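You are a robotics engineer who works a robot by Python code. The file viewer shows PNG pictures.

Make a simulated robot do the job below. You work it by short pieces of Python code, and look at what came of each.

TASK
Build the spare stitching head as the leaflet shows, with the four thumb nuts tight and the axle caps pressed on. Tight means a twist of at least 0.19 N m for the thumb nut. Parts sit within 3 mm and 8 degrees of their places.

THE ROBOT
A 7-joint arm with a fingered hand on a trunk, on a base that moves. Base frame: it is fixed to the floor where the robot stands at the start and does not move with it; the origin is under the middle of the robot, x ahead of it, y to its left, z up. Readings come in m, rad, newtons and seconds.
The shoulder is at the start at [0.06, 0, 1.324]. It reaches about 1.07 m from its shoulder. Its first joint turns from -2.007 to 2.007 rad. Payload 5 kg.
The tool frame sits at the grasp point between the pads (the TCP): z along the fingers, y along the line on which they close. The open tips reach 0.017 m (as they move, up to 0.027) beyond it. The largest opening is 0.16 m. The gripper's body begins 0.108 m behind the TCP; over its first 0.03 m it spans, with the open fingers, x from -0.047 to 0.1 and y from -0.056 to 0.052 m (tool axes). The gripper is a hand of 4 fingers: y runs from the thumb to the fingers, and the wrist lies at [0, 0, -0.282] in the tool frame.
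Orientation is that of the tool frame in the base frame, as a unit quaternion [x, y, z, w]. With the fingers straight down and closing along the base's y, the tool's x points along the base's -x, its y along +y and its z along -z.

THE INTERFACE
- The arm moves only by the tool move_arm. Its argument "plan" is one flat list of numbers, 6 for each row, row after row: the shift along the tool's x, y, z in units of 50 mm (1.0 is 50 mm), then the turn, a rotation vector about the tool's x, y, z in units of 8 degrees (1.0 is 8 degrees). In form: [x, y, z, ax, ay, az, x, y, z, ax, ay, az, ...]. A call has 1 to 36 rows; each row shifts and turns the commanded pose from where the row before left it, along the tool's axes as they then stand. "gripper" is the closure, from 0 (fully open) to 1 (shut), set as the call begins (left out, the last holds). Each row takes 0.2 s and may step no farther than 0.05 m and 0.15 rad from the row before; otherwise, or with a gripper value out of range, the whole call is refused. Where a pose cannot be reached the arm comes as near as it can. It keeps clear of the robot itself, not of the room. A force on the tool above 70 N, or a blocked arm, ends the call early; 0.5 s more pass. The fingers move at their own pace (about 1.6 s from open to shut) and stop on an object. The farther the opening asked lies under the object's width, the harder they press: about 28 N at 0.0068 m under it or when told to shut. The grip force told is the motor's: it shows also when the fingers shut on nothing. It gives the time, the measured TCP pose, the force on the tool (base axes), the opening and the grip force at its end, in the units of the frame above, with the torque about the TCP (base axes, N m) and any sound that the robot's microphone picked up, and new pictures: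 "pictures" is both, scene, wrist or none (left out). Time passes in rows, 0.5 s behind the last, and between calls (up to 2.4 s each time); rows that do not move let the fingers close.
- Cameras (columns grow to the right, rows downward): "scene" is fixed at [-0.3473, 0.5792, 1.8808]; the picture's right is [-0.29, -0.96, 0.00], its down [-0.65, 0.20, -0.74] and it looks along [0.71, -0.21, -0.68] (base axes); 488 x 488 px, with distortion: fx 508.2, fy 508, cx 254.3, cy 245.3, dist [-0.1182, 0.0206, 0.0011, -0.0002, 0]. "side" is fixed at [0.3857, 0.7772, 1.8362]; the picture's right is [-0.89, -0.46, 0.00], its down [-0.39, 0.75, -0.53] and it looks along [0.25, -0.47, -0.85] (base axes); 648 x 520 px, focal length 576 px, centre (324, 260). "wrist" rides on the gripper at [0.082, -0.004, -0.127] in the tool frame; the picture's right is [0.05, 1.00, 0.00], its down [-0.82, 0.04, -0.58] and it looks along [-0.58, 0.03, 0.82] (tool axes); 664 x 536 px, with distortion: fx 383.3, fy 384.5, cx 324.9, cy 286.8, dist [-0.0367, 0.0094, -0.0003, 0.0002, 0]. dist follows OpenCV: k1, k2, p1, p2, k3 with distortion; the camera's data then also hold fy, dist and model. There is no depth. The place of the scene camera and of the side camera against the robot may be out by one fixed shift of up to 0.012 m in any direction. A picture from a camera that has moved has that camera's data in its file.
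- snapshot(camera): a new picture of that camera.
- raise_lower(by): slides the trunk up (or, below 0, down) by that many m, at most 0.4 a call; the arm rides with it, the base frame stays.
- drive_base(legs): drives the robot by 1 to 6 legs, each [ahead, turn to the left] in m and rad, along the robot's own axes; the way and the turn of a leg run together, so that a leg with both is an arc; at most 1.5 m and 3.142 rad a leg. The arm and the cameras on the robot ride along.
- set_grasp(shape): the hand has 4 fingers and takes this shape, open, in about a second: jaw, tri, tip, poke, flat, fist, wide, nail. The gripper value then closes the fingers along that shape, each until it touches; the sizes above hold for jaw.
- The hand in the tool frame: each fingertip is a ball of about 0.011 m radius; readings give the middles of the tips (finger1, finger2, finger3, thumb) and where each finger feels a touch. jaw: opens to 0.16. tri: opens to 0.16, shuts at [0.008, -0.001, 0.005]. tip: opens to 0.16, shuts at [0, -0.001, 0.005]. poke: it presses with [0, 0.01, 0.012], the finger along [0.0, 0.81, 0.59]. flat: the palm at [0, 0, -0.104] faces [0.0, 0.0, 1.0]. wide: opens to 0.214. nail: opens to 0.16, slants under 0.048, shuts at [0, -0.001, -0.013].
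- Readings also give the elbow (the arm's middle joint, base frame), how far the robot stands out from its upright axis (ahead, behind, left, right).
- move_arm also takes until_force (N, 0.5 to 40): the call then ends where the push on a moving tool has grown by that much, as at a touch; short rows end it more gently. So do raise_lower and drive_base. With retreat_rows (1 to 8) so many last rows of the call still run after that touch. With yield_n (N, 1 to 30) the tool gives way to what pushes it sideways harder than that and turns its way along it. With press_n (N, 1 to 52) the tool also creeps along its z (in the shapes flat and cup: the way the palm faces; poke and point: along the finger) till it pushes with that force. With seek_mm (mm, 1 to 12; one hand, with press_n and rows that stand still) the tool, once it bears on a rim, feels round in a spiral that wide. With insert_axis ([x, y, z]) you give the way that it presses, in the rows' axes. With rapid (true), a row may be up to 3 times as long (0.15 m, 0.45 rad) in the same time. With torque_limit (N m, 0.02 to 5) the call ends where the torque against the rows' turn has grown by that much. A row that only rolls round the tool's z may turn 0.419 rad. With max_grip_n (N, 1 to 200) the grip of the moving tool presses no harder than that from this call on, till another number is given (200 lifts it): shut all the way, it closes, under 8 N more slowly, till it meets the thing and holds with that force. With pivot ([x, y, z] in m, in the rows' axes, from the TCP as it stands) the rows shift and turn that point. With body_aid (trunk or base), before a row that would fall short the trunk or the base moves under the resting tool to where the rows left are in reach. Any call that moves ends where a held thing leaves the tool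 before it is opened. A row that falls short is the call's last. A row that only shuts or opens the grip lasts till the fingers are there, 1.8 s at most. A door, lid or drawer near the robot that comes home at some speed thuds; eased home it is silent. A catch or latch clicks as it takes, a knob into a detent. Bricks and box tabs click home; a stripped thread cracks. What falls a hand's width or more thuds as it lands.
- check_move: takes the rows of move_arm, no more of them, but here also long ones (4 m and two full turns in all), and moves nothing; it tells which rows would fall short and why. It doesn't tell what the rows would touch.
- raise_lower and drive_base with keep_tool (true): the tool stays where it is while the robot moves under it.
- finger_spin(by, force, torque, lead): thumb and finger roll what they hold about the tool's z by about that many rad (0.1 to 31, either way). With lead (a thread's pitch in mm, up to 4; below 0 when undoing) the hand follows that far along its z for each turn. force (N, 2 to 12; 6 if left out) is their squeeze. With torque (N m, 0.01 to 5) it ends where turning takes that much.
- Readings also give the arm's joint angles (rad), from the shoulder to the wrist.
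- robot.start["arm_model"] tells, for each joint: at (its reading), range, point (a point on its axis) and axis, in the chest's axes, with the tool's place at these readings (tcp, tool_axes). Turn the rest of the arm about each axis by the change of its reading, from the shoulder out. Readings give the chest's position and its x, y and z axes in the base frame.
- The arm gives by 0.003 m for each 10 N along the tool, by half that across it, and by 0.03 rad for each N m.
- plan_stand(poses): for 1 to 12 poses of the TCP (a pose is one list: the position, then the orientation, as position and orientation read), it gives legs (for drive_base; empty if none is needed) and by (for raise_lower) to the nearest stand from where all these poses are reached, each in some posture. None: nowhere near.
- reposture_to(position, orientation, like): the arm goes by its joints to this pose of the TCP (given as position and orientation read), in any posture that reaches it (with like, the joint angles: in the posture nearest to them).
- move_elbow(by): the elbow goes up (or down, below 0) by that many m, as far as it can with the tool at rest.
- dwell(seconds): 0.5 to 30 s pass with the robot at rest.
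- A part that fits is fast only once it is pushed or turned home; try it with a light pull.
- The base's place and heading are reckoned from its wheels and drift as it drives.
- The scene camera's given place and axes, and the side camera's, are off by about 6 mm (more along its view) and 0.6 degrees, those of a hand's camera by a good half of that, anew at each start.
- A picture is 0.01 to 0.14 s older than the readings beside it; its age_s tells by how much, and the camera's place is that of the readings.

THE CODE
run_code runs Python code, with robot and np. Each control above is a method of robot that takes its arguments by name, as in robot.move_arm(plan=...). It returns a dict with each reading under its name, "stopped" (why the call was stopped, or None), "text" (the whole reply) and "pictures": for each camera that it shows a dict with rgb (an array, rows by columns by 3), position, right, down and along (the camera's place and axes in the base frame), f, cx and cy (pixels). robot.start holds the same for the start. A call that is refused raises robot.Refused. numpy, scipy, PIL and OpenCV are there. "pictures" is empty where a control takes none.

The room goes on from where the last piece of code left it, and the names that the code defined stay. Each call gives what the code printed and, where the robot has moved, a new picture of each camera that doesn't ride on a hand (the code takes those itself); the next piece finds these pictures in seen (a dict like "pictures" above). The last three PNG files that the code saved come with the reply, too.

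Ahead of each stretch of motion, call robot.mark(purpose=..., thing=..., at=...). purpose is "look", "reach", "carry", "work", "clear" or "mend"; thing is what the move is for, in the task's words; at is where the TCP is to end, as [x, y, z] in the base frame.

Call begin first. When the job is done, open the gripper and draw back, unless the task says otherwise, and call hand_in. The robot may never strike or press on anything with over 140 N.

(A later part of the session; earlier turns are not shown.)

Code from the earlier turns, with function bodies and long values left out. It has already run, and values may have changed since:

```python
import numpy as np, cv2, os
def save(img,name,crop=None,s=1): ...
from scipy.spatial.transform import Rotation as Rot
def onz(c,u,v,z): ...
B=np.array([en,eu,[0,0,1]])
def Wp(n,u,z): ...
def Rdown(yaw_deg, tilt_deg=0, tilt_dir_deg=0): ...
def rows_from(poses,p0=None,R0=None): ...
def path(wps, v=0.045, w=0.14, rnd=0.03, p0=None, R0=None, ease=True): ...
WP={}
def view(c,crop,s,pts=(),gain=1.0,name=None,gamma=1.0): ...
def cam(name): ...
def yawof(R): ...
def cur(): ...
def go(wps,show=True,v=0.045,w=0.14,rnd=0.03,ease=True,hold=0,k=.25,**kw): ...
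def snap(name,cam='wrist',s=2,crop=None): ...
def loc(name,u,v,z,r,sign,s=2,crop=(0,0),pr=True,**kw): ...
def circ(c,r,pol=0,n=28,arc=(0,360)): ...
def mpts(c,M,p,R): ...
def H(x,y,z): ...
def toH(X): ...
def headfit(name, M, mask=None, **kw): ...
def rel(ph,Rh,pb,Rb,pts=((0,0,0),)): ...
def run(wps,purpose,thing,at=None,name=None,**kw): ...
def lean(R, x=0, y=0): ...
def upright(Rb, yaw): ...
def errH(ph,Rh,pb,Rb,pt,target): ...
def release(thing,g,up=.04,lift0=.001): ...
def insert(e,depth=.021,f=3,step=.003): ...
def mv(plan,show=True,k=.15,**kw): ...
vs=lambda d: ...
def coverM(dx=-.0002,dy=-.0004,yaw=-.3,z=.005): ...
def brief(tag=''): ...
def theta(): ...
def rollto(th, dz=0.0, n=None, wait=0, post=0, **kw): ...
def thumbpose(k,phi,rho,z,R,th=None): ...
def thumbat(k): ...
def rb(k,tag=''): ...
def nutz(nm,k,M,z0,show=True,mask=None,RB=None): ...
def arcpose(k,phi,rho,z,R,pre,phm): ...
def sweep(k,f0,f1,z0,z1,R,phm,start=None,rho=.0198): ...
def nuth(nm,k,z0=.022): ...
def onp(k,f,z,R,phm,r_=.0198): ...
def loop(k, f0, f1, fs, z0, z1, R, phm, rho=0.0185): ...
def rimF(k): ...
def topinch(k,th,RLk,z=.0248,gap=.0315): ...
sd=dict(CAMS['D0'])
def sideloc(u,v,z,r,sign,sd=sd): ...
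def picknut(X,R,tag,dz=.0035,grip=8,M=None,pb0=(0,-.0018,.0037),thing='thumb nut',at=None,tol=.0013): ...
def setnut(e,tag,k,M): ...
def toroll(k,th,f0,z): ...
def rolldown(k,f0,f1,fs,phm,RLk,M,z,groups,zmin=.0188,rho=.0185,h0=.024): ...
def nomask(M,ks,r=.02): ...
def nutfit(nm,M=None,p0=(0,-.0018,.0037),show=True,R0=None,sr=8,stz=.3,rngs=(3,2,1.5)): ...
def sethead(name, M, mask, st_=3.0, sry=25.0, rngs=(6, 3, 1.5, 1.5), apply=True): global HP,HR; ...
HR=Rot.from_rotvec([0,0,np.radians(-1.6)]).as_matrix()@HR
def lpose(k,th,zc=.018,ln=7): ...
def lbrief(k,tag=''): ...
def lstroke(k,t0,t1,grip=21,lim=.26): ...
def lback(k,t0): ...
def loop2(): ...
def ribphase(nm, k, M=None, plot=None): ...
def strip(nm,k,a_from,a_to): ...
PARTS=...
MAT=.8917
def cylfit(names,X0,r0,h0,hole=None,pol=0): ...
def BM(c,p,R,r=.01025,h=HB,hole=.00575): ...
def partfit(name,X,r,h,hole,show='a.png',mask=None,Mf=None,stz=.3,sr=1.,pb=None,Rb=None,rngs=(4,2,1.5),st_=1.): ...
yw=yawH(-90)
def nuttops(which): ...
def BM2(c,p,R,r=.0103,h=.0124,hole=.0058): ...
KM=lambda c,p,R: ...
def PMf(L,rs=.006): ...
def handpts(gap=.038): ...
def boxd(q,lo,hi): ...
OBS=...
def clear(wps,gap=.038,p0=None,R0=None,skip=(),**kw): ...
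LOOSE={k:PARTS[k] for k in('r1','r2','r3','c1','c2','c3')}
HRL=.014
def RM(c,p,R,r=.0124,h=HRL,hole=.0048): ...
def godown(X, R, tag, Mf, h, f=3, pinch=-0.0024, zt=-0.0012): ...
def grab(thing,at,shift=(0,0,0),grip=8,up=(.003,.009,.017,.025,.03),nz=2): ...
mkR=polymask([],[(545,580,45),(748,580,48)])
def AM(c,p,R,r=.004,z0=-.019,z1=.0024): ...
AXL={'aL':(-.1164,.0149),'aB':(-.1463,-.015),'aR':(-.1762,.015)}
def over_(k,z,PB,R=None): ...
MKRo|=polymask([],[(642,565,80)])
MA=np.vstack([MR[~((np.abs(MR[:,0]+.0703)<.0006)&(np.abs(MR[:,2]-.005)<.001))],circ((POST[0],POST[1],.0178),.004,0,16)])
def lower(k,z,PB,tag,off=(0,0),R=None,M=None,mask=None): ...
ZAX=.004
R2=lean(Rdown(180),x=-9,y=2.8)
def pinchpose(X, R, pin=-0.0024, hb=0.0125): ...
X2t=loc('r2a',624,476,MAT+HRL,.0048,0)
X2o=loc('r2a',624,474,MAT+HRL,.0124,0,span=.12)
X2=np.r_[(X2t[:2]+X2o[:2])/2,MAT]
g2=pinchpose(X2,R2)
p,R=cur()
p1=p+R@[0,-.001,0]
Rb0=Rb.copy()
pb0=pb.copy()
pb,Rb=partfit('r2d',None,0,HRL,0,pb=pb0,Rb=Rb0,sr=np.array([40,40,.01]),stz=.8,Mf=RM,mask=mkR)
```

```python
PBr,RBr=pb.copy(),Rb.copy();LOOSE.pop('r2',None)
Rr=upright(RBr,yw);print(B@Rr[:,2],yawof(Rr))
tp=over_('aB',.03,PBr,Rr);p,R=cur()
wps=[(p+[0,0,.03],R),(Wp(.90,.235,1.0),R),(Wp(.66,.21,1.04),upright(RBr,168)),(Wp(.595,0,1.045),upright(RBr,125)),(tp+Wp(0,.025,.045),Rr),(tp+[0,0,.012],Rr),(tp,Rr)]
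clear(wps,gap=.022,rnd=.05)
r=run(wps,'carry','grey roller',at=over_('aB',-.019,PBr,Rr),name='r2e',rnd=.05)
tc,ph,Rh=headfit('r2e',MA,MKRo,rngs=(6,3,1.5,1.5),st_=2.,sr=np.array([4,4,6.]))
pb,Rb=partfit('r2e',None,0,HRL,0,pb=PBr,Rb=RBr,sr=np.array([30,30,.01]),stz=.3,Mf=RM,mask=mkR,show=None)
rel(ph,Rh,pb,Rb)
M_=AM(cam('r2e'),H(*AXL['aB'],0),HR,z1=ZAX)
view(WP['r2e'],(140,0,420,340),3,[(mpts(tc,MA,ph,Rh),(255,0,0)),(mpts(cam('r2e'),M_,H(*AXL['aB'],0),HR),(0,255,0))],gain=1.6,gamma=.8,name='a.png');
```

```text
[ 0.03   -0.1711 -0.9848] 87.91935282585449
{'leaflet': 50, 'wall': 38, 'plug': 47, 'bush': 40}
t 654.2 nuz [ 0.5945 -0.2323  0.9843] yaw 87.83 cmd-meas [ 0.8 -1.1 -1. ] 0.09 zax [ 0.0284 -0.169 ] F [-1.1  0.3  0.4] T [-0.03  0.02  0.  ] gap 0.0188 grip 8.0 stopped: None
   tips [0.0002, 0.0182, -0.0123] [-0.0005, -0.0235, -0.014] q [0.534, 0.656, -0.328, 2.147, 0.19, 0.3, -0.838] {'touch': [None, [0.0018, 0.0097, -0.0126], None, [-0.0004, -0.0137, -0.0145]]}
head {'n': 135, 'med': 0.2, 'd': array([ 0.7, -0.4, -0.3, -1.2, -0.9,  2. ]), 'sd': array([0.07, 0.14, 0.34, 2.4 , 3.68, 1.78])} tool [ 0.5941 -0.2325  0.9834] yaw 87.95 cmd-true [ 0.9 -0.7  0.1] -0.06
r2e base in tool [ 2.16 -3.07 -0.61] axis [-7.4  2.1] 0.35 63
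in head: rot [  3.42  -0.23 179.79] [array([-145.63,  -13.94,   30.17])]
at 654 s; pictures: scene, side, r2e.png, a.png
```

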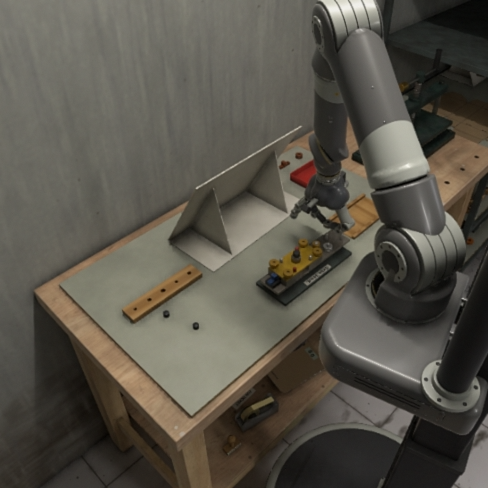

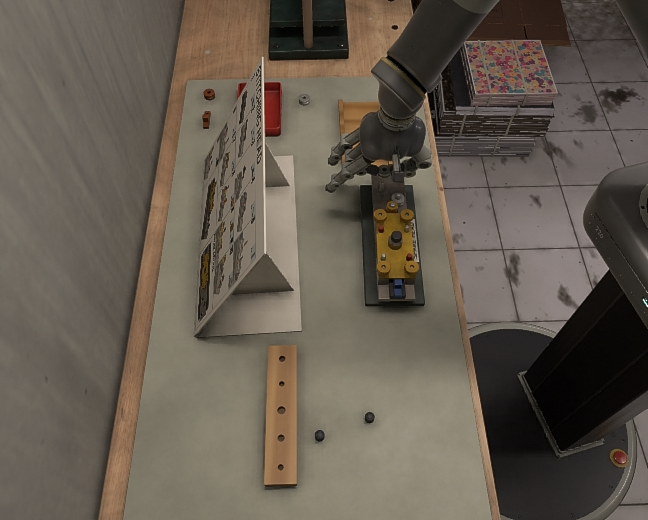

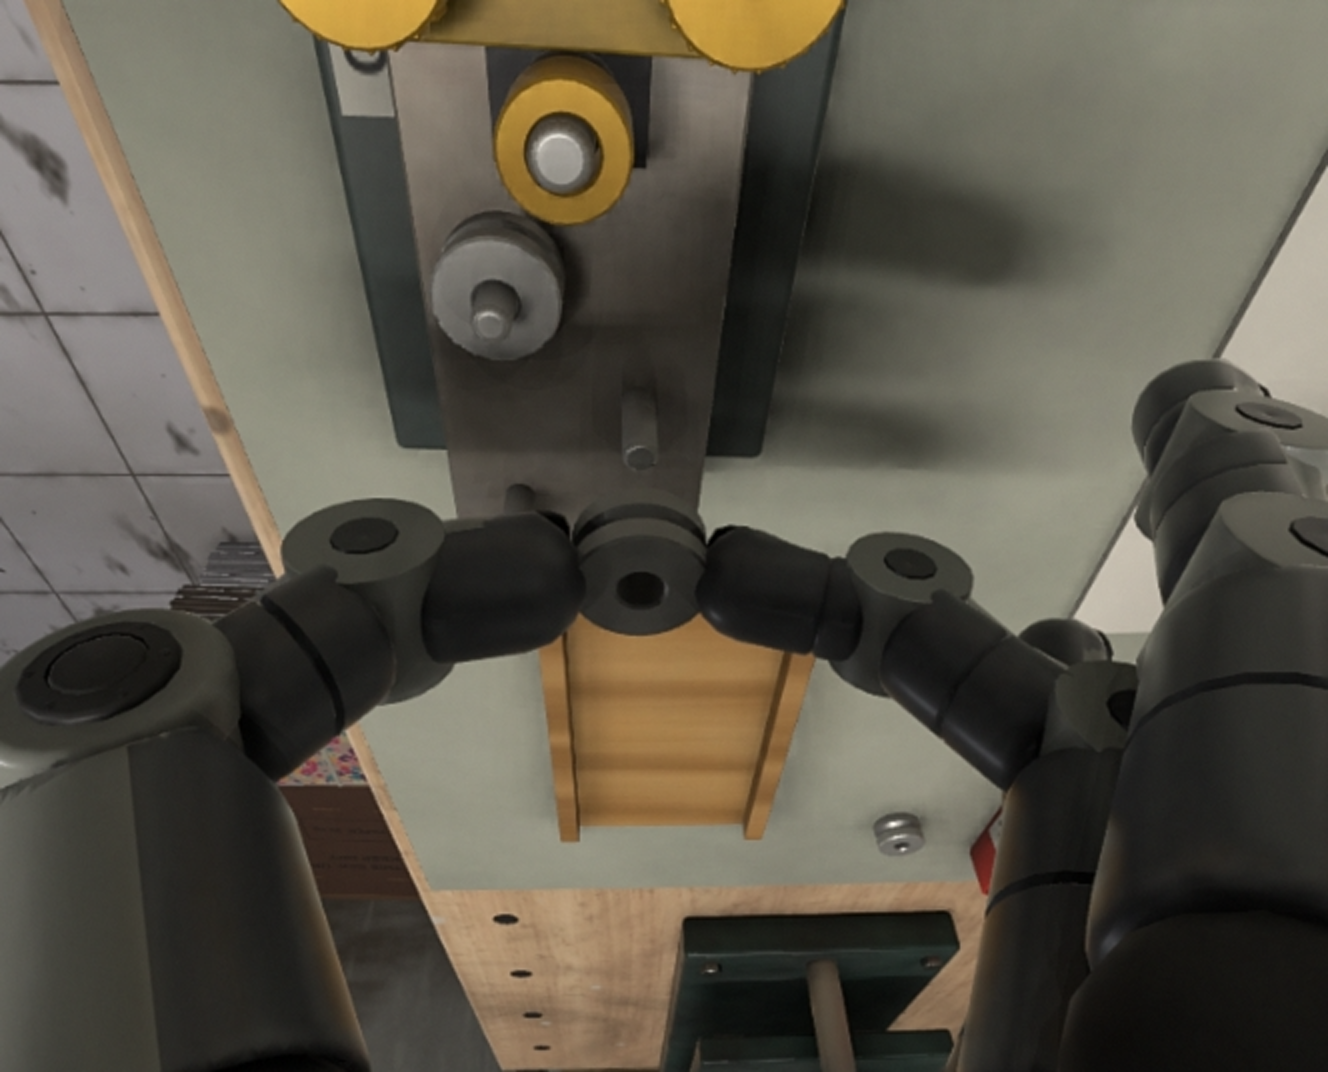

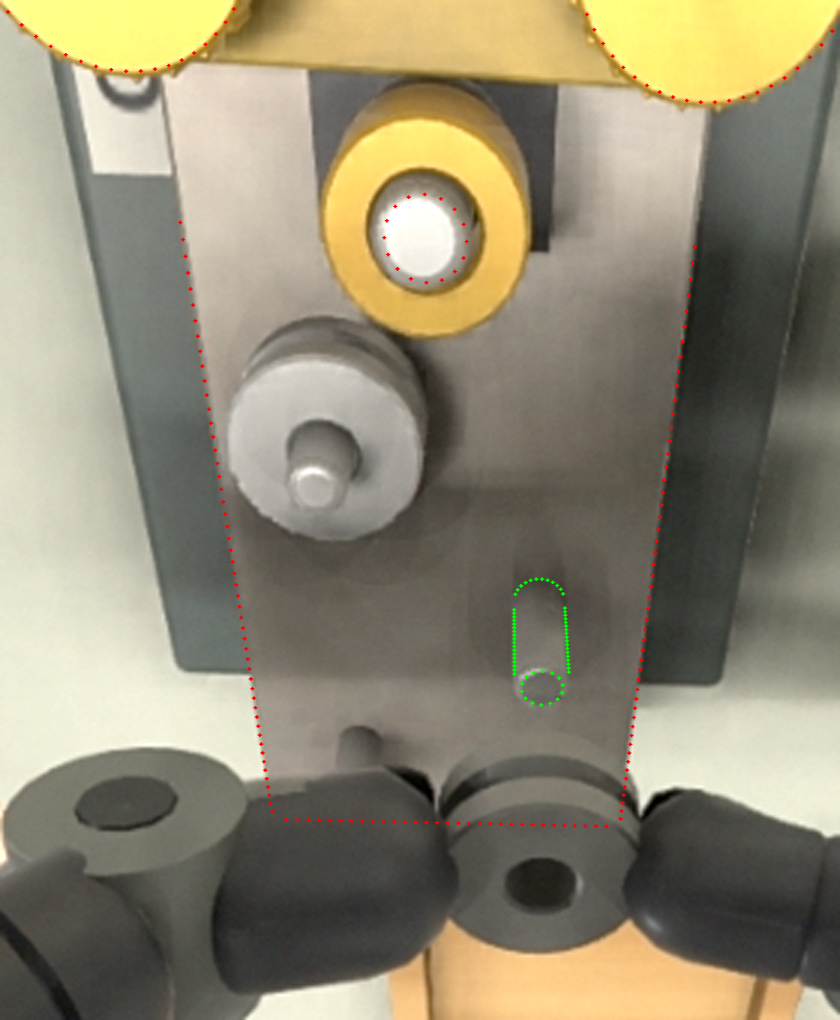

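```python
c=cam('r2e')
for k_,(u,v) in(('aB',(641,457)),('aL',(489,324))):
    X_=loc('r2e',u,v,H(0,0,ZAX)[2],.003,0,pr=False);print(k_,np.round(toH(X_)*1000,2))
Xr=loc('r2e',497,299,H(0,0,-.005)[2],.0124,-1,span=.12);print('roller L',np.round(toH(Xr)*1000,2));RLc=toH(Xr)
Xb_=loc('r2e',565,152,H(0,0,.0138)[2],.0103,-1,span=.12);print('bush',np.round(toH(Xb_)*1000,2));BUc=toH(Xb_)
MB=np.vstack([MA,circ(RLc,.0124,0,24,(80,280)),circ(BUc,.0103,0,24,(80,280)),circ(BUc,.0058,0,16)])
tc,ph,Rh=lower('aB',.0072,PBr,'r2f',off=(.0005,-.0008),R=Rr,M=MB)
pb,Rb=partfit('r2f',None,0,HRL,0,pb=PBr,Rb=RBr,sr=np.array([15,15,.01]),stz=.3,Mf=RM,mask=mkR,show='a.png')
rel(ph,Rh,pb,Rb);print('err',errH(ph,Rh,pb,Rb,(0,0,0),(*AXL['aB'],ZAX))*1000)
M_=AM(cam('r2f'),H(*AXL['aB'],0),HR,z1=ZAX)
view(WP['r2f'],(140,0,420,340),3,[(mpts(tc,MB,ph,Rh),(255,0,0)),(mpts(cam('r2f'),M_,H(*AXL['aB'],0),HR),(0,255,0))],gain=1.6,gamma=.8,name='b.png');
```

```text
aB [-146.42  -14.87    4.  ]
aL [-116.73   14.95    4.  ]
r2e [ 0.5633 -0.2     0.9484] d 24.71 err 0.07 moved 2.2px
roller L [-116.41   14.87   -5.  ]
r2e [ 0.5793 -0.1674  0.9672] d 19.93 err 0.02 moved 1.8px
bush [-83.33  -0.1   13.8 ]
t 655.9 nuz [ 0.5955 -0.2343  0.9611] yaw 87.76 cmd-meas [ 0.2  0.1 -0.6] 0.16 zax [ 0.0303 -0.1726] F [ 1.  -0.3 -0.5] T [ 0.01 -0.    0.01] gap 0.0188 grip 7.9 stopped: None
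   tips [0.0002, 0.0182, -0.0123] [-0.0005, -0.0235, -0.014] q [0.565, 0.71, -0.293, 2.131, 0.213, 0.25, -0.831] {'touch': [None, [0.0014, 0.0106, -0.013], None, [-0.0007, -0.0142, -0.0141]]}
head {'n': 190, 'med': 0.37, 'd': array([ 0.2,  0.1, -0. , -1.5, -0.7, -1.2]), 'sd': array([0.1 , 0.1 , 0.21, 2.19, 2.65, 1.71])} tool [ 0.5955 -0.2337  0.9609] yaw 87.95 cmd-true [ 0.2 -0.5 -0.4] -0.05
r2f base in tool [ 2.17 -3.02 -0.61] axis [-9.9  2. ] 0.14 65
in head: rot [ -0.49   0.02 179.94] [array([-146.81,  -15.4 ,    7.69])]
err [ 0.5105  0.4037 -3.6937]
Traceback (most recent call last):
  File "code208", line 11, in <module>
    view(WP['r2f'],(140,0,420,340),3,[(mpts(tc,MB,ph,Rh),(255,0,0)),(mpts(cam('r2f'),M_,H(*AXL['aB'],0),HR),(0,255,0))],gain=1.6,gamma=.8,name='b.png');
    ~~~~^^^^^^^^^^^^^^^^^^^^^^^^^^^^^^^^^^^^^^^^^^^^^^^^^^^^^^^^^^^^^^^^^^^^^^^^^^^^^^^^^^^^^^^^^^^^^^^^^^^^^^^^^^^^^^^^^^^^^^^^^^^^^^^^^^^^^^^^^^^^^^^
  File "code19", line 11, in view
    for u,v in np.atleast_2d(uv): cv2.circle(im,(int(round(((u-x0+.5)*s-.5)*16)),int(round(((v-y0+.5)*s-.5)*16))),20,col,-1,cv2.LINE_AA,4)
                                  ~~~~~~~~~~^^^^^^^^^^^^^^^^^^^^^^^^^^^^^^^^^^^^^^^^^^^^^^^^^^^^^^^^^^^^^^^^^^^^^^^^^^^^^^^^^^^^^^^^^^^^^^
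cv2.error: OpenCV(4.12.0) :-1: error: (-5:Bad argument) in function 'circle'
> Overload resolution failed:
>  - Can't parse 'center'. Sequence item with index 1 has a wrong type
>  - Can't parse 'center'. Sequence item with index 1 has a wrong type
at 656 s; pictures: scene, side, a.png
```

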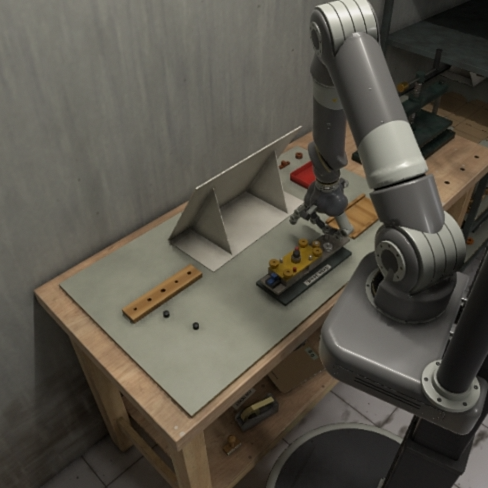

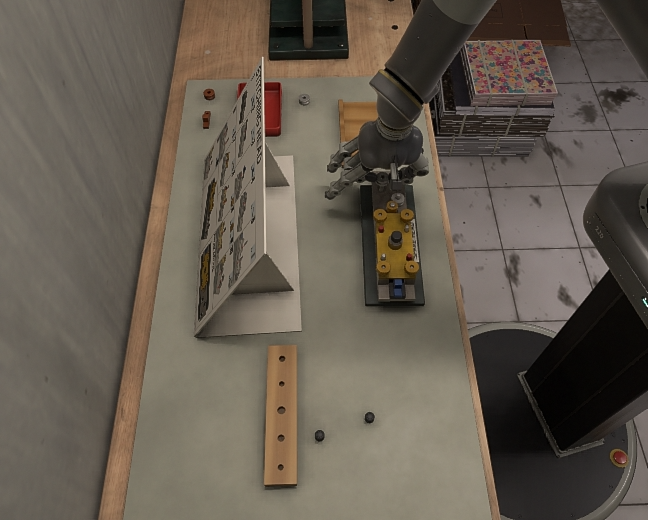

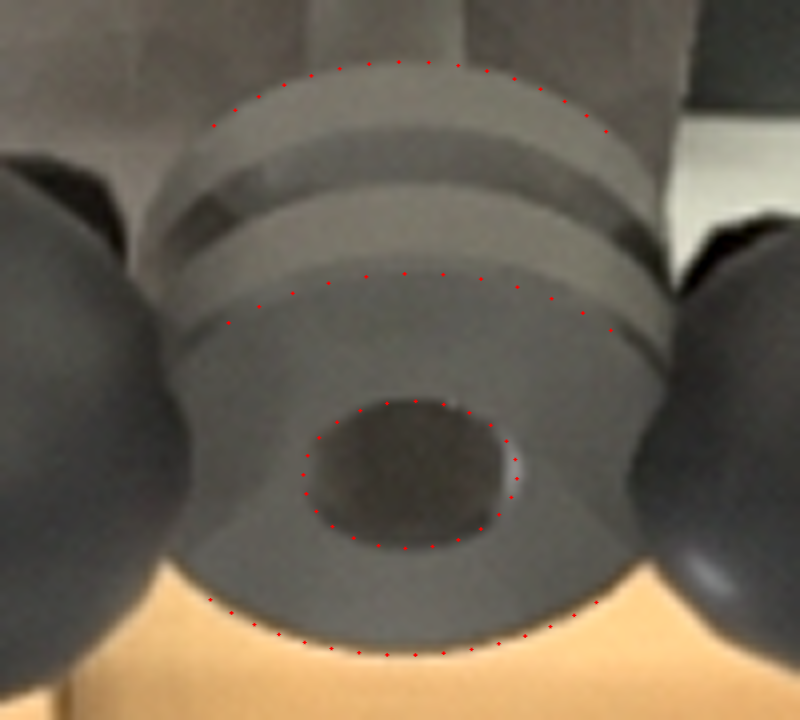

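```python
_view=view
def view(c,crop,s,pts=(),**kw):
    pts=[(np.atleast_2d(uv)[(np.abs(np.atleast_2d(uv))<2000).all(1)],col) for uv,col in pts]
    return _view(c,crop,s,pts,**kw)
r=insert((.0007,.0005),depth=.028,f=3)
snap('r2g',s=0);tc,ph,Rh=headfit('r2g',MB,MKRo,rngs=(5,3,1.5,1.5),st_=2.,sr=np.array([4,4,6.]))
rel(ph,Rh,pb,Rb)
c=cam('r2g');p0=H(*AXL['aB'],-.019);M=RM(c,p0,HR)
view(WP['r2g'],(270,220,370,330),8,[(mpts(c,M,p0,HR),(255,0,0)),(mpts(c,circ((0,0,ZAX),.003,0,14),H(*AXL['aB'],0),HR),(0,255,0))],gain=2,gamma=.8,name='b.png');
```

```text
t 659.0 nuz [ 0.5944 -0.2335  0.9337] yaw 87.92 cmd-meas [ 0.8 -0.   0. ] -0.02 zax [ 0.0296 -0.1708] F [ 0.   0.1 -0.3] T [0.01 0.02 0.01] gap 0.016 grip 7.6 stopped: stopped in row 12: the force on the tool changed by as much as was asked; the commanded pose now lies on the row's line, as far along as the tool got
   tips [-0.0001, 0.0175, -0.0116] [-0.0001, -0.0232, -0.0145] q [0.593, 0.77, -0.258, 2.115, 0.237, 0.19, -0.819] {'touch': [None, [-0.0003, 0.0094, -0.0026], None, [0.0022, -0.0143, -0.0031]], 'stopped in row 12': "the force on the tool changed by as much as was asked; the commanded pose now lies on the row's line, as far along as the tool got"}
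head {'n': 204, 'med': 0.35, 'd': array([-0.1, -0.9,  0.4,  0.1, -1.5,  2. ]), 'sd': array([0.09, 0.07, 0.12, 1.6 , 1.23, 1.22])} tool [ 0.5953 -0.2324  0.9348] yaw 87.97 cmd-true [-0.1 -1.1 -1.1] -0.07
in head: rot [ -0.52   0.13 179.98] [array([-145.46,  -15.13,  -18.45])]
at 659 s; pictures: scene, side, b.png
```

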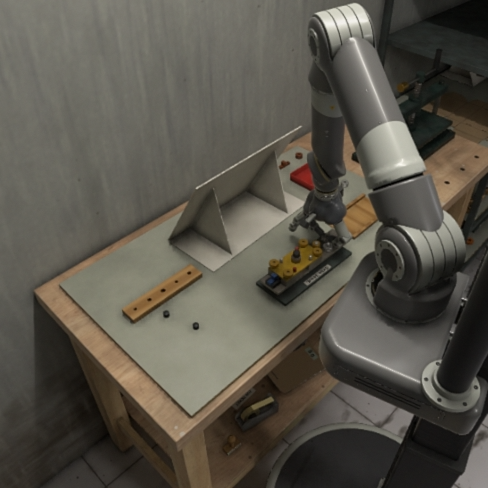

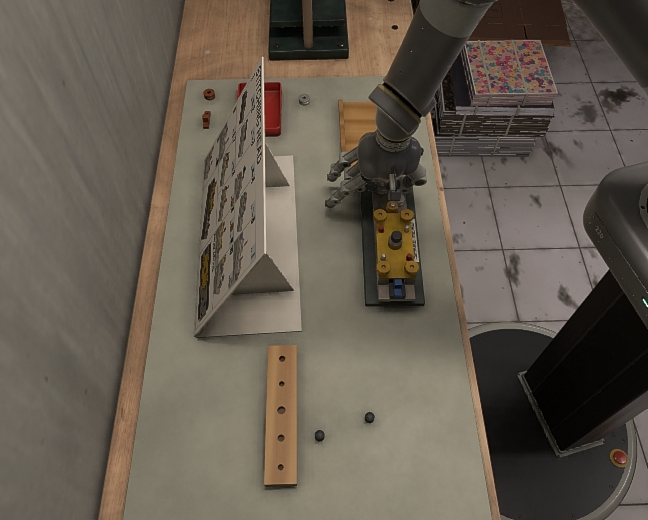

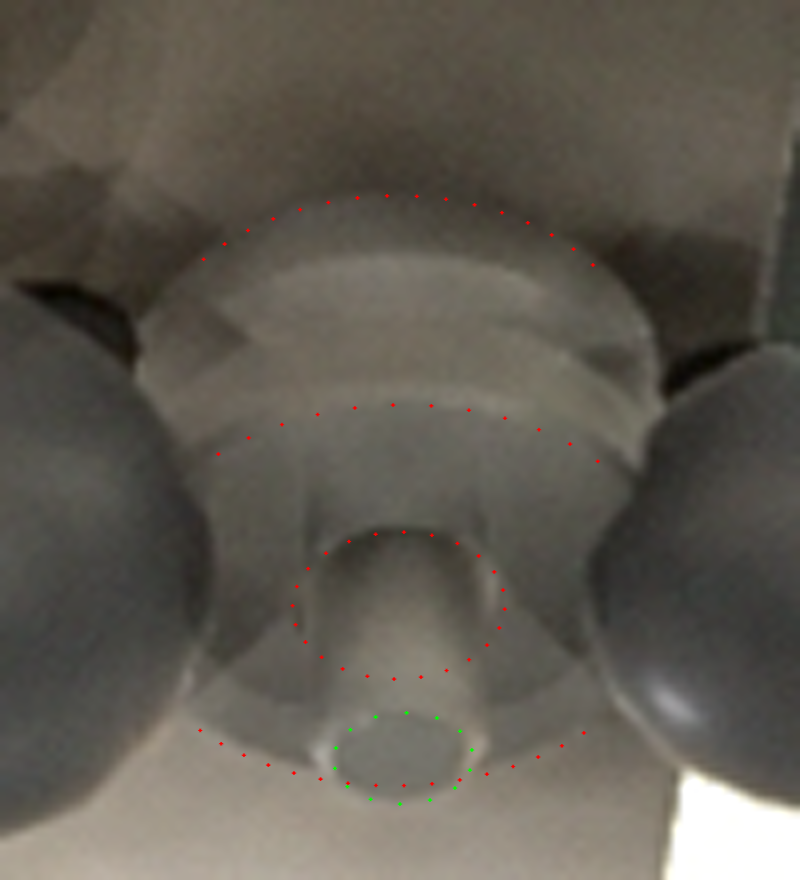

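```python
c=cam('r2e')
for nm,(u,v,z) in dict(r3=(902,845,MAT+.014),tray_foot=(972,850,MAT),tray_top=(984,893,MAT+.018),press_l=(684,917,MAT),press_r=(948,912,MAT),press_top_l=(680,955,MAT+.03),rack_f=(568,838,MAT+.016),rack_b=(755,836,MAT+.016),mat=(430,890,MAT)).items():
    print(nm,np.round(B@onz(c,u/2,v/2,z),3))
for nm,(u,v,z) in dict(r3=(609,197,MAT+.014),tray1=(562,166,MAT+.018),tray2=(561,268,MAT+.018),press1=(538,117,MAT),press2=(697,116,MAT),rack1=(678,200,MAT+.016),rack2=(686,332,MAT+.016),rack3=(786,332,MAT+.016),c1=(839,300,MAT+.0114),edge1=(868,300,MAT),edge2=(858,300,MAT)).items():
    print('side',nm,np.round(B@onz(sd,u/2,v/2,z),3))
save(seen['side']['rgb'],'a.png',(190,0,450,200),4)
```

```text
r3 [ 0.743 -0.532  0.906]
tray_foot [ 0.8   -0.571  0.892]
tray_top [ 0.809 -0.592  0.91 ]
press_l [ 0.63  -0.665  0.892]
press_r [ 0.816 -0.669  0.892]
press_top_l [ 0.624 -0.65   0.922]
rack_f [ 0.559 -0.512  0.908]
rack_b [ 0.658 -0.513  0.908]
mat [ 0.466 -0.614  0.892]
side r3 [ 0.741 -0.529  0.906]
side tray1 [ 0.795 -0.579  0.91 ]
side tray2 [ 0.795 -0.415  0.91 ]
side press1 [ 0.827 -0.69   0.892]
side press2 [ 0.63  -0.684  0.892]
side rack1 [ 0.662 -0.519  0.908]
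side rack2 [ 0.663 -0.32   0.908]
side rack3 [ 0.557 -0.316  0.908]
side c1 [ 0.494 -0.363  0.903]
side edge1 [ 0.46  -0.372  0.892]
side edge2 [ 0.471 -0.373  0.892]
at 659 s; pictures: a.png
```

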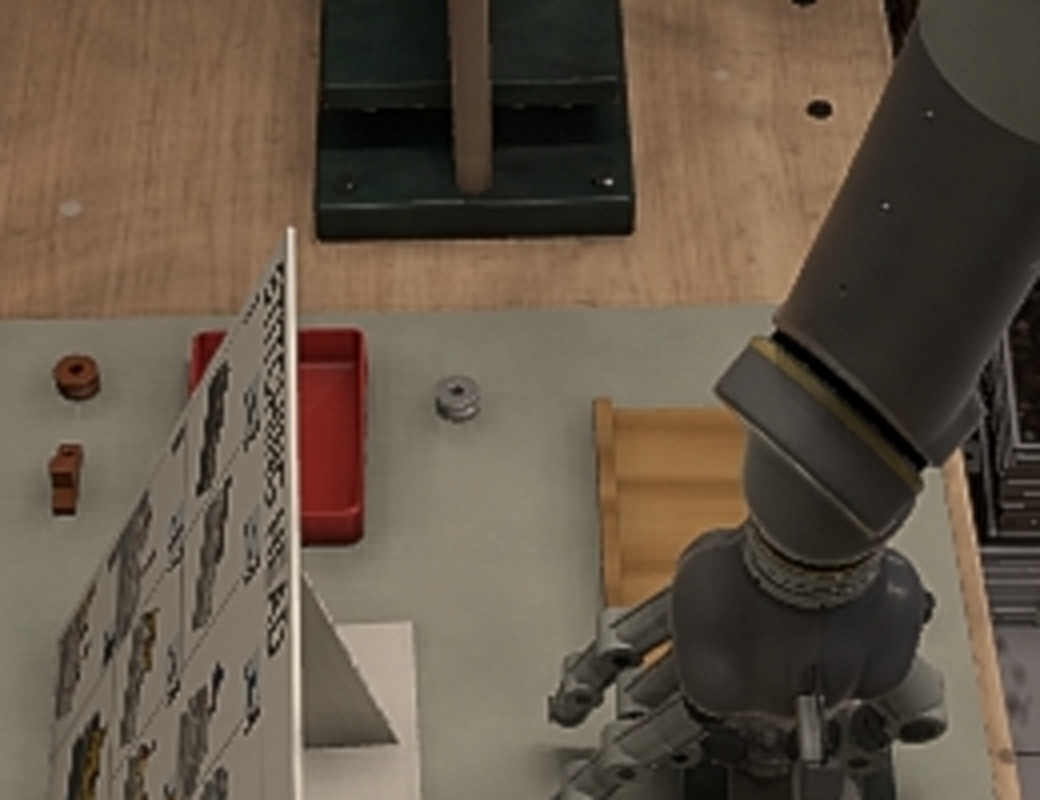

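```python
OBS['press']=((.62,-1.0,.89),(.83,-.662,.935));OBS['presspost']=((.70,-1.0,.89),(.75,-.68,1.2));OBS['tray']=((.794,-.595,.89),(.90,-.405,.912));OBS['rack']=((.55,-.52,.89),(.665,-.315,.91))
PARTS['r3']=Wp(.741,-.5315,MAT+.014)
X3=np.r_[PARTS['r3'][:2],MAT];p,R=cur();p0=p+[0,0,.036]
for lx,ly in((-9,1.4),(-8,1.2),(-7,1.)):
    R3=lean(Rdown(180),x=lx,y=ly);g3=pinchpose(X3,R3)
    wps3=[(Wp(.598,-.26,1.015),lean(Rdown(104),x=-8)),(Wp(.615,-.39,1.015),lean(Rdown(150),x=-8)),(Wp(.68,-.525,.985),R3),(g3+[0,0,.055],R3),(g3+[0,0,.034],R3)]
    pl=rows_from([(p0,R)]+wps3+[(g3-[0,0,.003],R3)]);print(lx,robot.check_move(plan=pl)['text'][:300])
    clear(wps3+[(g3,R3)],p0=p0,R0=R,skip=('r3',),rnd=.05)
    hp=handpts();print(np.round((g3+hp[:,:3]@R3.T)[[0,5],2]-hp[[0,5],3]-MAT,4))
```

```text
-9 every row is in reach
fingertips at the last pose, as now bent (base frame): [[0.833, -0.023, 0.884], [0.897, -0.08, 0.902], [0.886, 0.004, 0.893], [0.916, -0.115, 0.903]]
{'leaflet': 22, 'leafbase': 28, 'rack': 44, 'tray': -4, 'press': 41, 'bush': 44}
[0.0108 0.0014]
-8 every row is in reach
fingertips at the last pose, as now bent (base frame): [[0.833, -0.023, 0.884], [0.897, -0.08, 0.902], [0.886, 0.004, 0.892], [0.917, -0.115, 0.903]]
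{'leaflet': 22, 'leafbase': 28, 'rack': 44, 'tray': -4, 'press': 41, 'bush': 44}
[0.0098 0.0015]
-7 every row is in reach
fingertips at the last pose, as now bent (base frame): [[0.833, -0.023, 0.884], [0.897, -0.08, 0.902], [0.886, 0.003, 0.891], [0.916, -0.115, 0.904]]
{'leaflet': 22, 'leafbase': 27, 'rack': 45, 'tray': -3, 'press': 41, 'bush': 44}
[0.0089 0.0015]
at 659 s; pictures: scene, side
```

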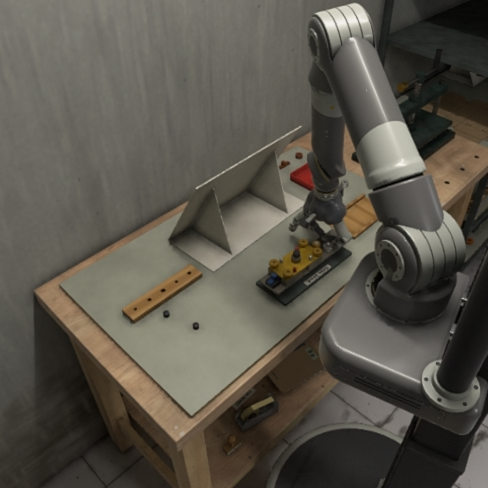

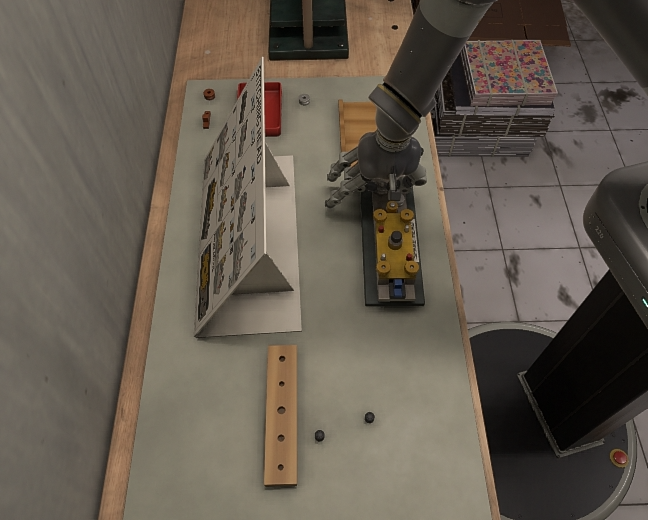

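```python
def clear(wps,gap=.038,p0=None,R0=None,skip=(),**kw):
    p,R=cur() if p0 is None else (p0,R0);hp=handpts(gap);res={}
    for row in np.array(path(wps,p0=p,R0=R,**kw)).reshape(-1,6):
        dp=R@row[:3]*.05/3
        for _ in range(3):
            p=p+dp;R=R@Rot.from_rotvec(row[3:]*np.radians(8)/3).as_matrix()
            X=p+hp[:,:3]@R.T;q=X@B.T;h=toH(X)
            ds={k:boxd(q,*v)-hp[:,3] for k,v in OBS.items()}
            ds['head']=boxd(h,(-.072,-.038,-.06),(.11,.038,.022))-hp[:,3];ds['plug']=boxd(h,(-.01,-.01,0),(.01,.01,.038))-hp[:,3];ds['bush']=boxd(h,(-.095,-.011,-.02),(-.07,.011,.018))-hp[:,3]
            ds['axles']=boxd(h,(-.195,-.033,-.03),(-.10,.033,.009))-hp[:,3]
            for k,X_ in LOOSE.items():
                if k not in skip: d=q-B@X_;ds[k]=np.hypot(np.maximum(np.hypot(d[:,0],d[:,1])-(.0125 if k[0]=='r' else .008),0),np.maximum(d[:,2],0))-hp[:,3]
            for k,d in ds.items(): res[k]=min(res.get(k,9),d.min())
    print({k:round(v*1000) for k,v in res.items() if v<.05})
for yw_,lx,ly in((183,-7.5,1.4),(183,-6,1.2),(183,-4,1.)):
    R3=lean(Rdown(yw_),x=lx,y=ly);g3=pinchpose(X3,R3)
    wps3=[(Wp(.598,-.26,1.015),lean(Rdown(104),x=-8)),(Wp(.615,-.39,1.015),lean(Rdown(150),x=-8)),(Wp(.68,-.525,.985),R3),(g3+[0,0,.055],R3),(g3+[0,0,.034],R3)]
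    pl=rows_from([(p0,R)]+wps3+[(g3-[0,0,.003],R3)]);print(lx,robot.check_move(plan=pl)['text'][:200])
    clear(wps3+[(g3,R3)],p0=p0,R0=R,skip=('r3',),rnd=.05)
    print('wrist dist',np.linalg.norm(B@(g3-R3[:,2]*.282)-[.219,.054,1.324]))
print('r2',np.linalg.norm(B@(g2-R2[:,2]*.282)-[.219,.054,1.324]))
```

```text
-7.5 every row is in reach
fingertips at the last pose, as now bent (base frame): [[0.829, -0.027, 0.885], [0.896, -0.081, 0.902], [0.881, 0.002, 0.892], [0.917, -0.115, 0.903]]
{'leaflet': 26, 'leafbase': 31, 'rack': 27, 'tray': 14, 'press': 36, 'bush': 44, 'axles': 11}
wrist dist 0.7813723335043212
-6 every row is in reach
fingertips at the last pose, as now bent (base frame): [[0.829, -0.027, 0.885], [0.896, -0.081, 0.902], [0.881, 0.002, 0.891], [0.917, -0.115, 0.903]]
{'leaflet': 26, 'leafbase': 30, 'rack': 27, 'tray': 15, 'press': 37, 'bush': 44, 'axles': 11}
wrist dist 0.7845788771499598
-4 would fall short: row 7 (row 7: the arm is stretched; short by 0.013 m and 0.0 rad; the last pose is in reach with the trunk moved by -0.05 m; with body_aid the robot looks for a place from which the 
{'leaflet': 26, 'leafbase': 29, 'rack': 27, 'tray': 15, 'press': 37, 'bush': 44, 'axles': 11}
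wrist dist 0.7892474628460662
r2 0.7673648422343368
at 659 s; pictures: scene, side
```

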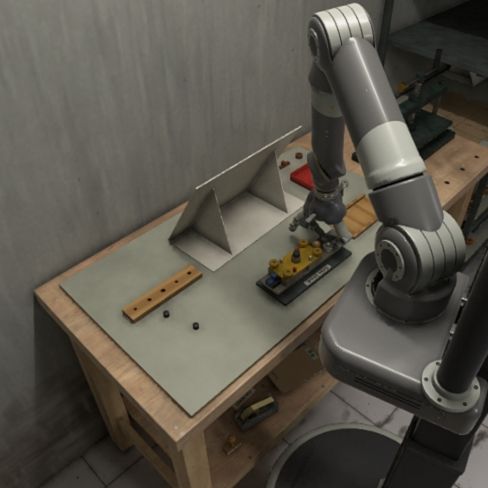

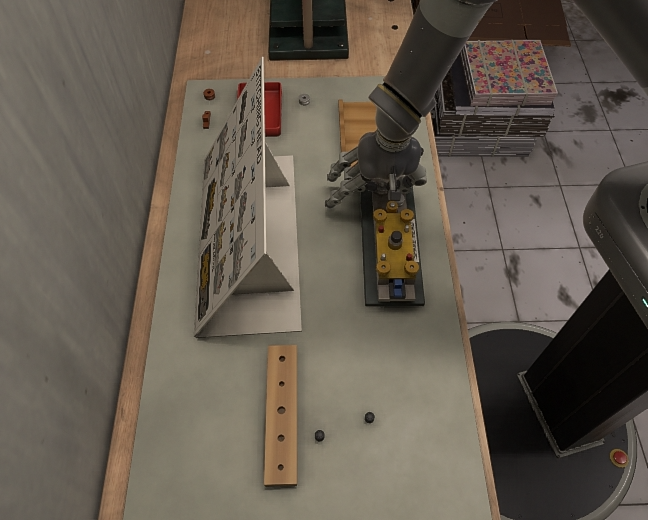

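```python
R3=lean(Rdown(180),x=-9.5,y=1.6);g3=pinchpose(X3,R3)
wps3=[(Wp(.598,-.26,1.018),lean(Rdown(102),x=-9)),(Wp(.615,-.39,1.018),lean(Rdown(150),x=-9)),(Wp(.68,-.525,.985),R3),(g3+[0,0,.055],R3),(g3+[0,0,.034],R3)]
release('grey roller',1-.038/.16,up=.038,lift0=.0005)
snap('r2h',s=0)
r=run(wps3,'reach','grey roller',at=g3,name='r3a',rnd=.05)
print(r['fingertips'])
view(WP['r2h'],(180,80,420,360),4,gain=1.6,gamma=.8,name='b.png');
```

```text
t 665.0 nuz [ 0.7425 -0.5274  0.9261] yaw 179.55 cmd-meas [ 0.6 -1.3 -0.5] 0.32 zax [0.1644 0.0285] F [-0.3  0.5 -0.4] T [ 0.02  0.03 -0.02] gap 0.0377 grip 0.2 stopped: None
   tips [0.0004, 0.0284, -0.0117] [0.0, -0.0324, -0.0136] q [1.22, 1.435, 0.279, 0.604, -0.482, 1.222, -2.782] 
[[0.03, 0.1241, -0.0144], [0.0004, 0.0284, -0.0117], [-0.0299, 0.1235, -0.0135], [0.0, -0.0324, -0.0136]]
at 665 s; pictures: scene, side, r3a.png, b.png
```

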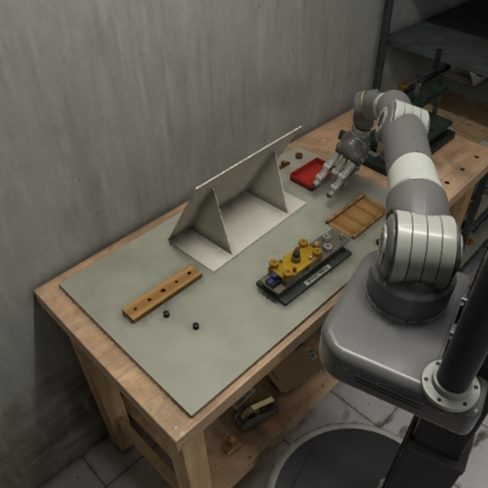

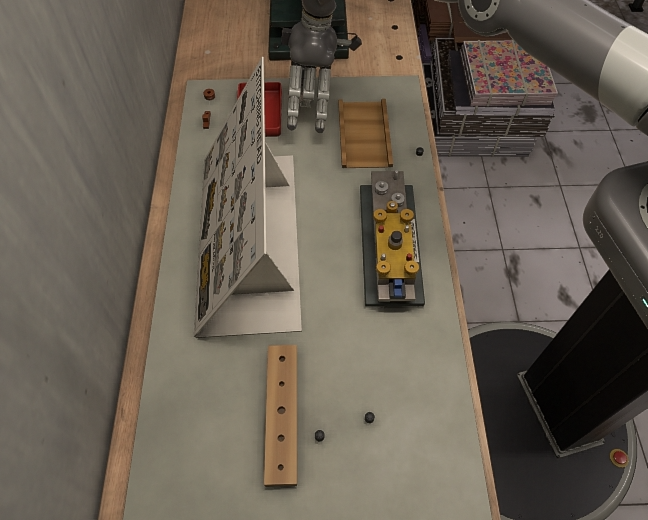

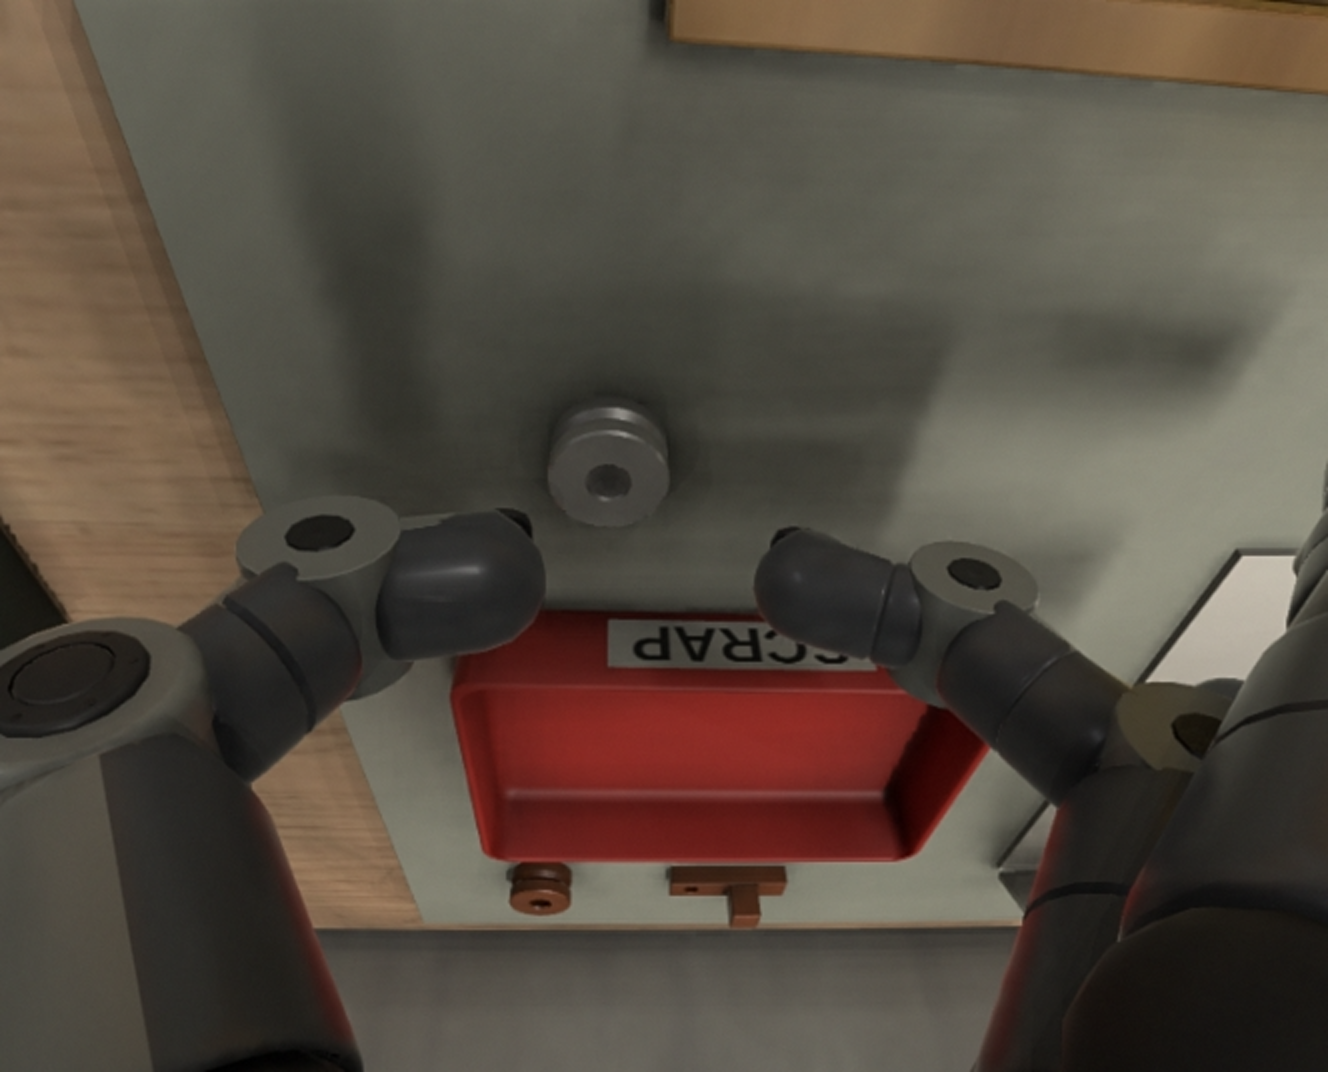

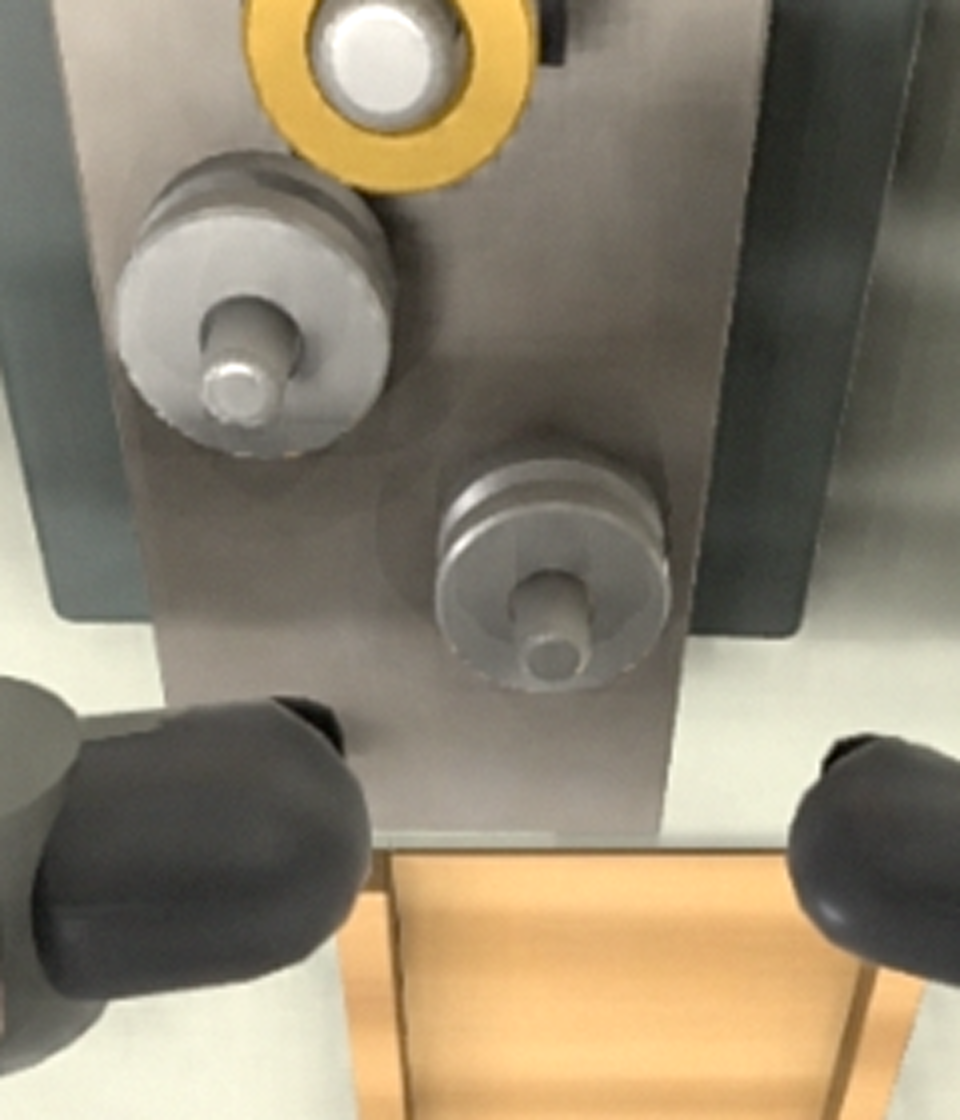

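```python
X3t=loc('r3a',608,482,MAT+HRL,.0048,0);X3o=loc('r3a',608,478,MAT+HRL,.0124,0,span=.12)
c=cam('r3a');print('tray foot',B@onz(c,700/2,613/2,MAT),'rim',B@onz(c,700/2,686/2,MAT+.024))
X3=np.r_[(X3t[:2]+X3o[:2])/2,MAT]
pb,Rb=partfit('r3a',X3,0,HRL,0,Mf=RM,stz=1.,show=None)
g3=pinchpose(X3,R3);print(B@g3,robot.check_move(plan=rows_from([(g3-[0,0,.003],R3)]))['text'][:100])
go([(g3+[0,0,.02],R3),(g3+[0,0,.007],R3)],v=.012,k=.15,rnd=.005)
snap('r3b',s=0);pb,Rb=partfit('r3b',X3,0,HRL,0,Mf=RM,stz=1.)
print('at ball height',np.round((pb+Rb@[0,0,.0125])*1000,2),'target along the vertical',np.round((np.array([0,-.0024,-.0128])+Rb@[0,0,-.007])*1000,2))
```

```text
r3a [ 0.7435 -0.5361  0.9057] d 9.89 err 0.05 moved 0.2px
r3a [ 0.743  -0.5361  0.9057] d 25.91 err 0.07 moved 1.3px
tray foot [ 0.8001 -0.5096  0.8917] rim [ 0.8019 -0.5111  0.9157]
r3a base in tool [  4.84 -10.28  33.78] axis [-9.4  1.8] 0.23 67
[ 0.7454 -0.5334  0.8916] every row is in reach
fingertips at the last pose, as now bent (base frame): [[0.823, -0.005, 0.902]
t 666.1 nuz [ 0.7444 -0.5325  0.8994] yaw -179.98 cmd-meas [ 1.  -0.9 -0.8] 359.85 zax [0.1647 0.0311] F [-0.2 -0.4 -0.2] T [-0.    0.01  0.03] gap 0.0377 grip 0.0 stopped: None
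   tips [0.0004, 0.0284, -0.0117] [0.0, -0.0324, -0.0136] q [1.203, 1.541, 0.272, 0.452, -0.49, 1.274, -2.827] 
r3b base in tool [ 2.75 -4.23  6.75] axis [-9.4  1.7] 0.16 67
at ball height [ 0.69 -3.85 -5.58] target along the vertical [ 1.15 -2.61 -5.9 ]
at 666 s; pictures: scene, side, a.png
```

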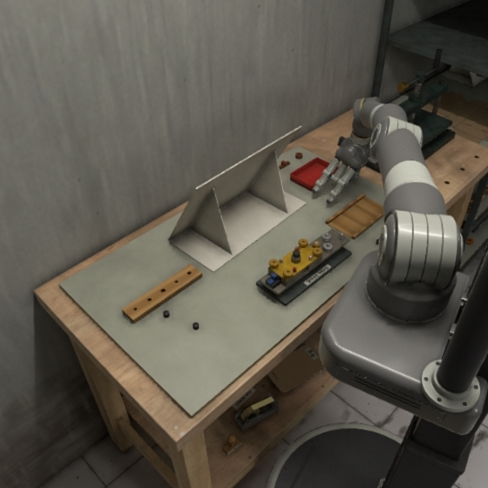

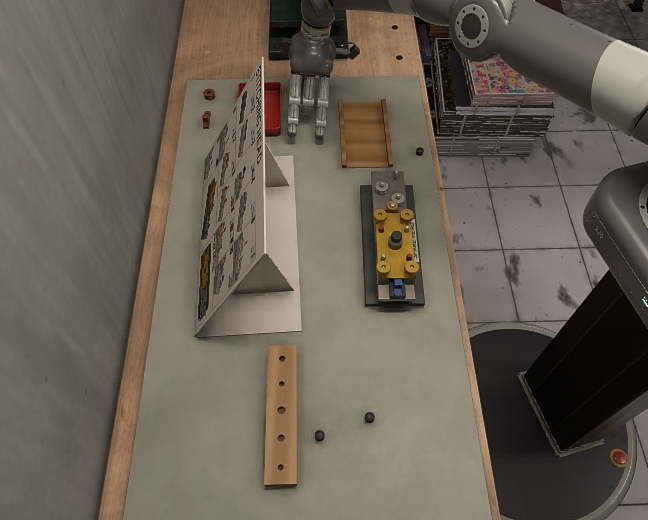

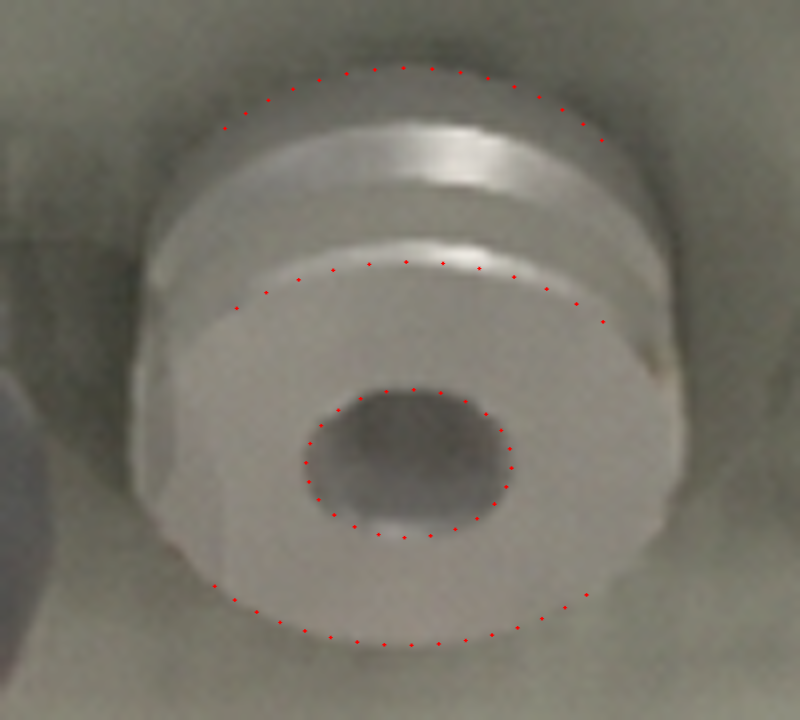

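```python
p,R=cur();p1=p+R@[0,-.0003,0];p1[2]=p[2]
r=mv(rows_from([(p1-[0,0,z],R) for z in(.002,.0042,.006,.0072,.008)]),until_force=3,k=.2)
snap('r3c',s=0);pb,Rb=partfit('r3c',X3,0,HRL,0,Mf=RM,stz=1.,show=None)
print('at ball height',np.round((pb+Rb@[0,0,.0125])*1000,2))
```

```text
t 667.4 nuz [ 0.7464 -0.534   0.8923] yaw -179.97 cmd-meas [-1.2  0.5 -1.5] 359.86 zax [0.1661 0.0286] F [-1.   0.2  1.2] T [0. 0. 0.] gap 0.0379 grip 0.1 stopped: None
   tips [0.0004, 0.0284, -0.0117] [0.0, -0.0324, -0.0136] q [1.192, 1.583, 0.269, 0.384, -0.494, 1.302, -2.845] {'touch': [None, None, None, [0.0073, -0.0234, -0.002]]}
r3c base in tool [ 2.99 -2.92 -0.26] axis [-9.4  1.7] 0.17 66
at ball height [  0.94  -2.56 -12.59]
at 667 s; pictures: scene, side
```

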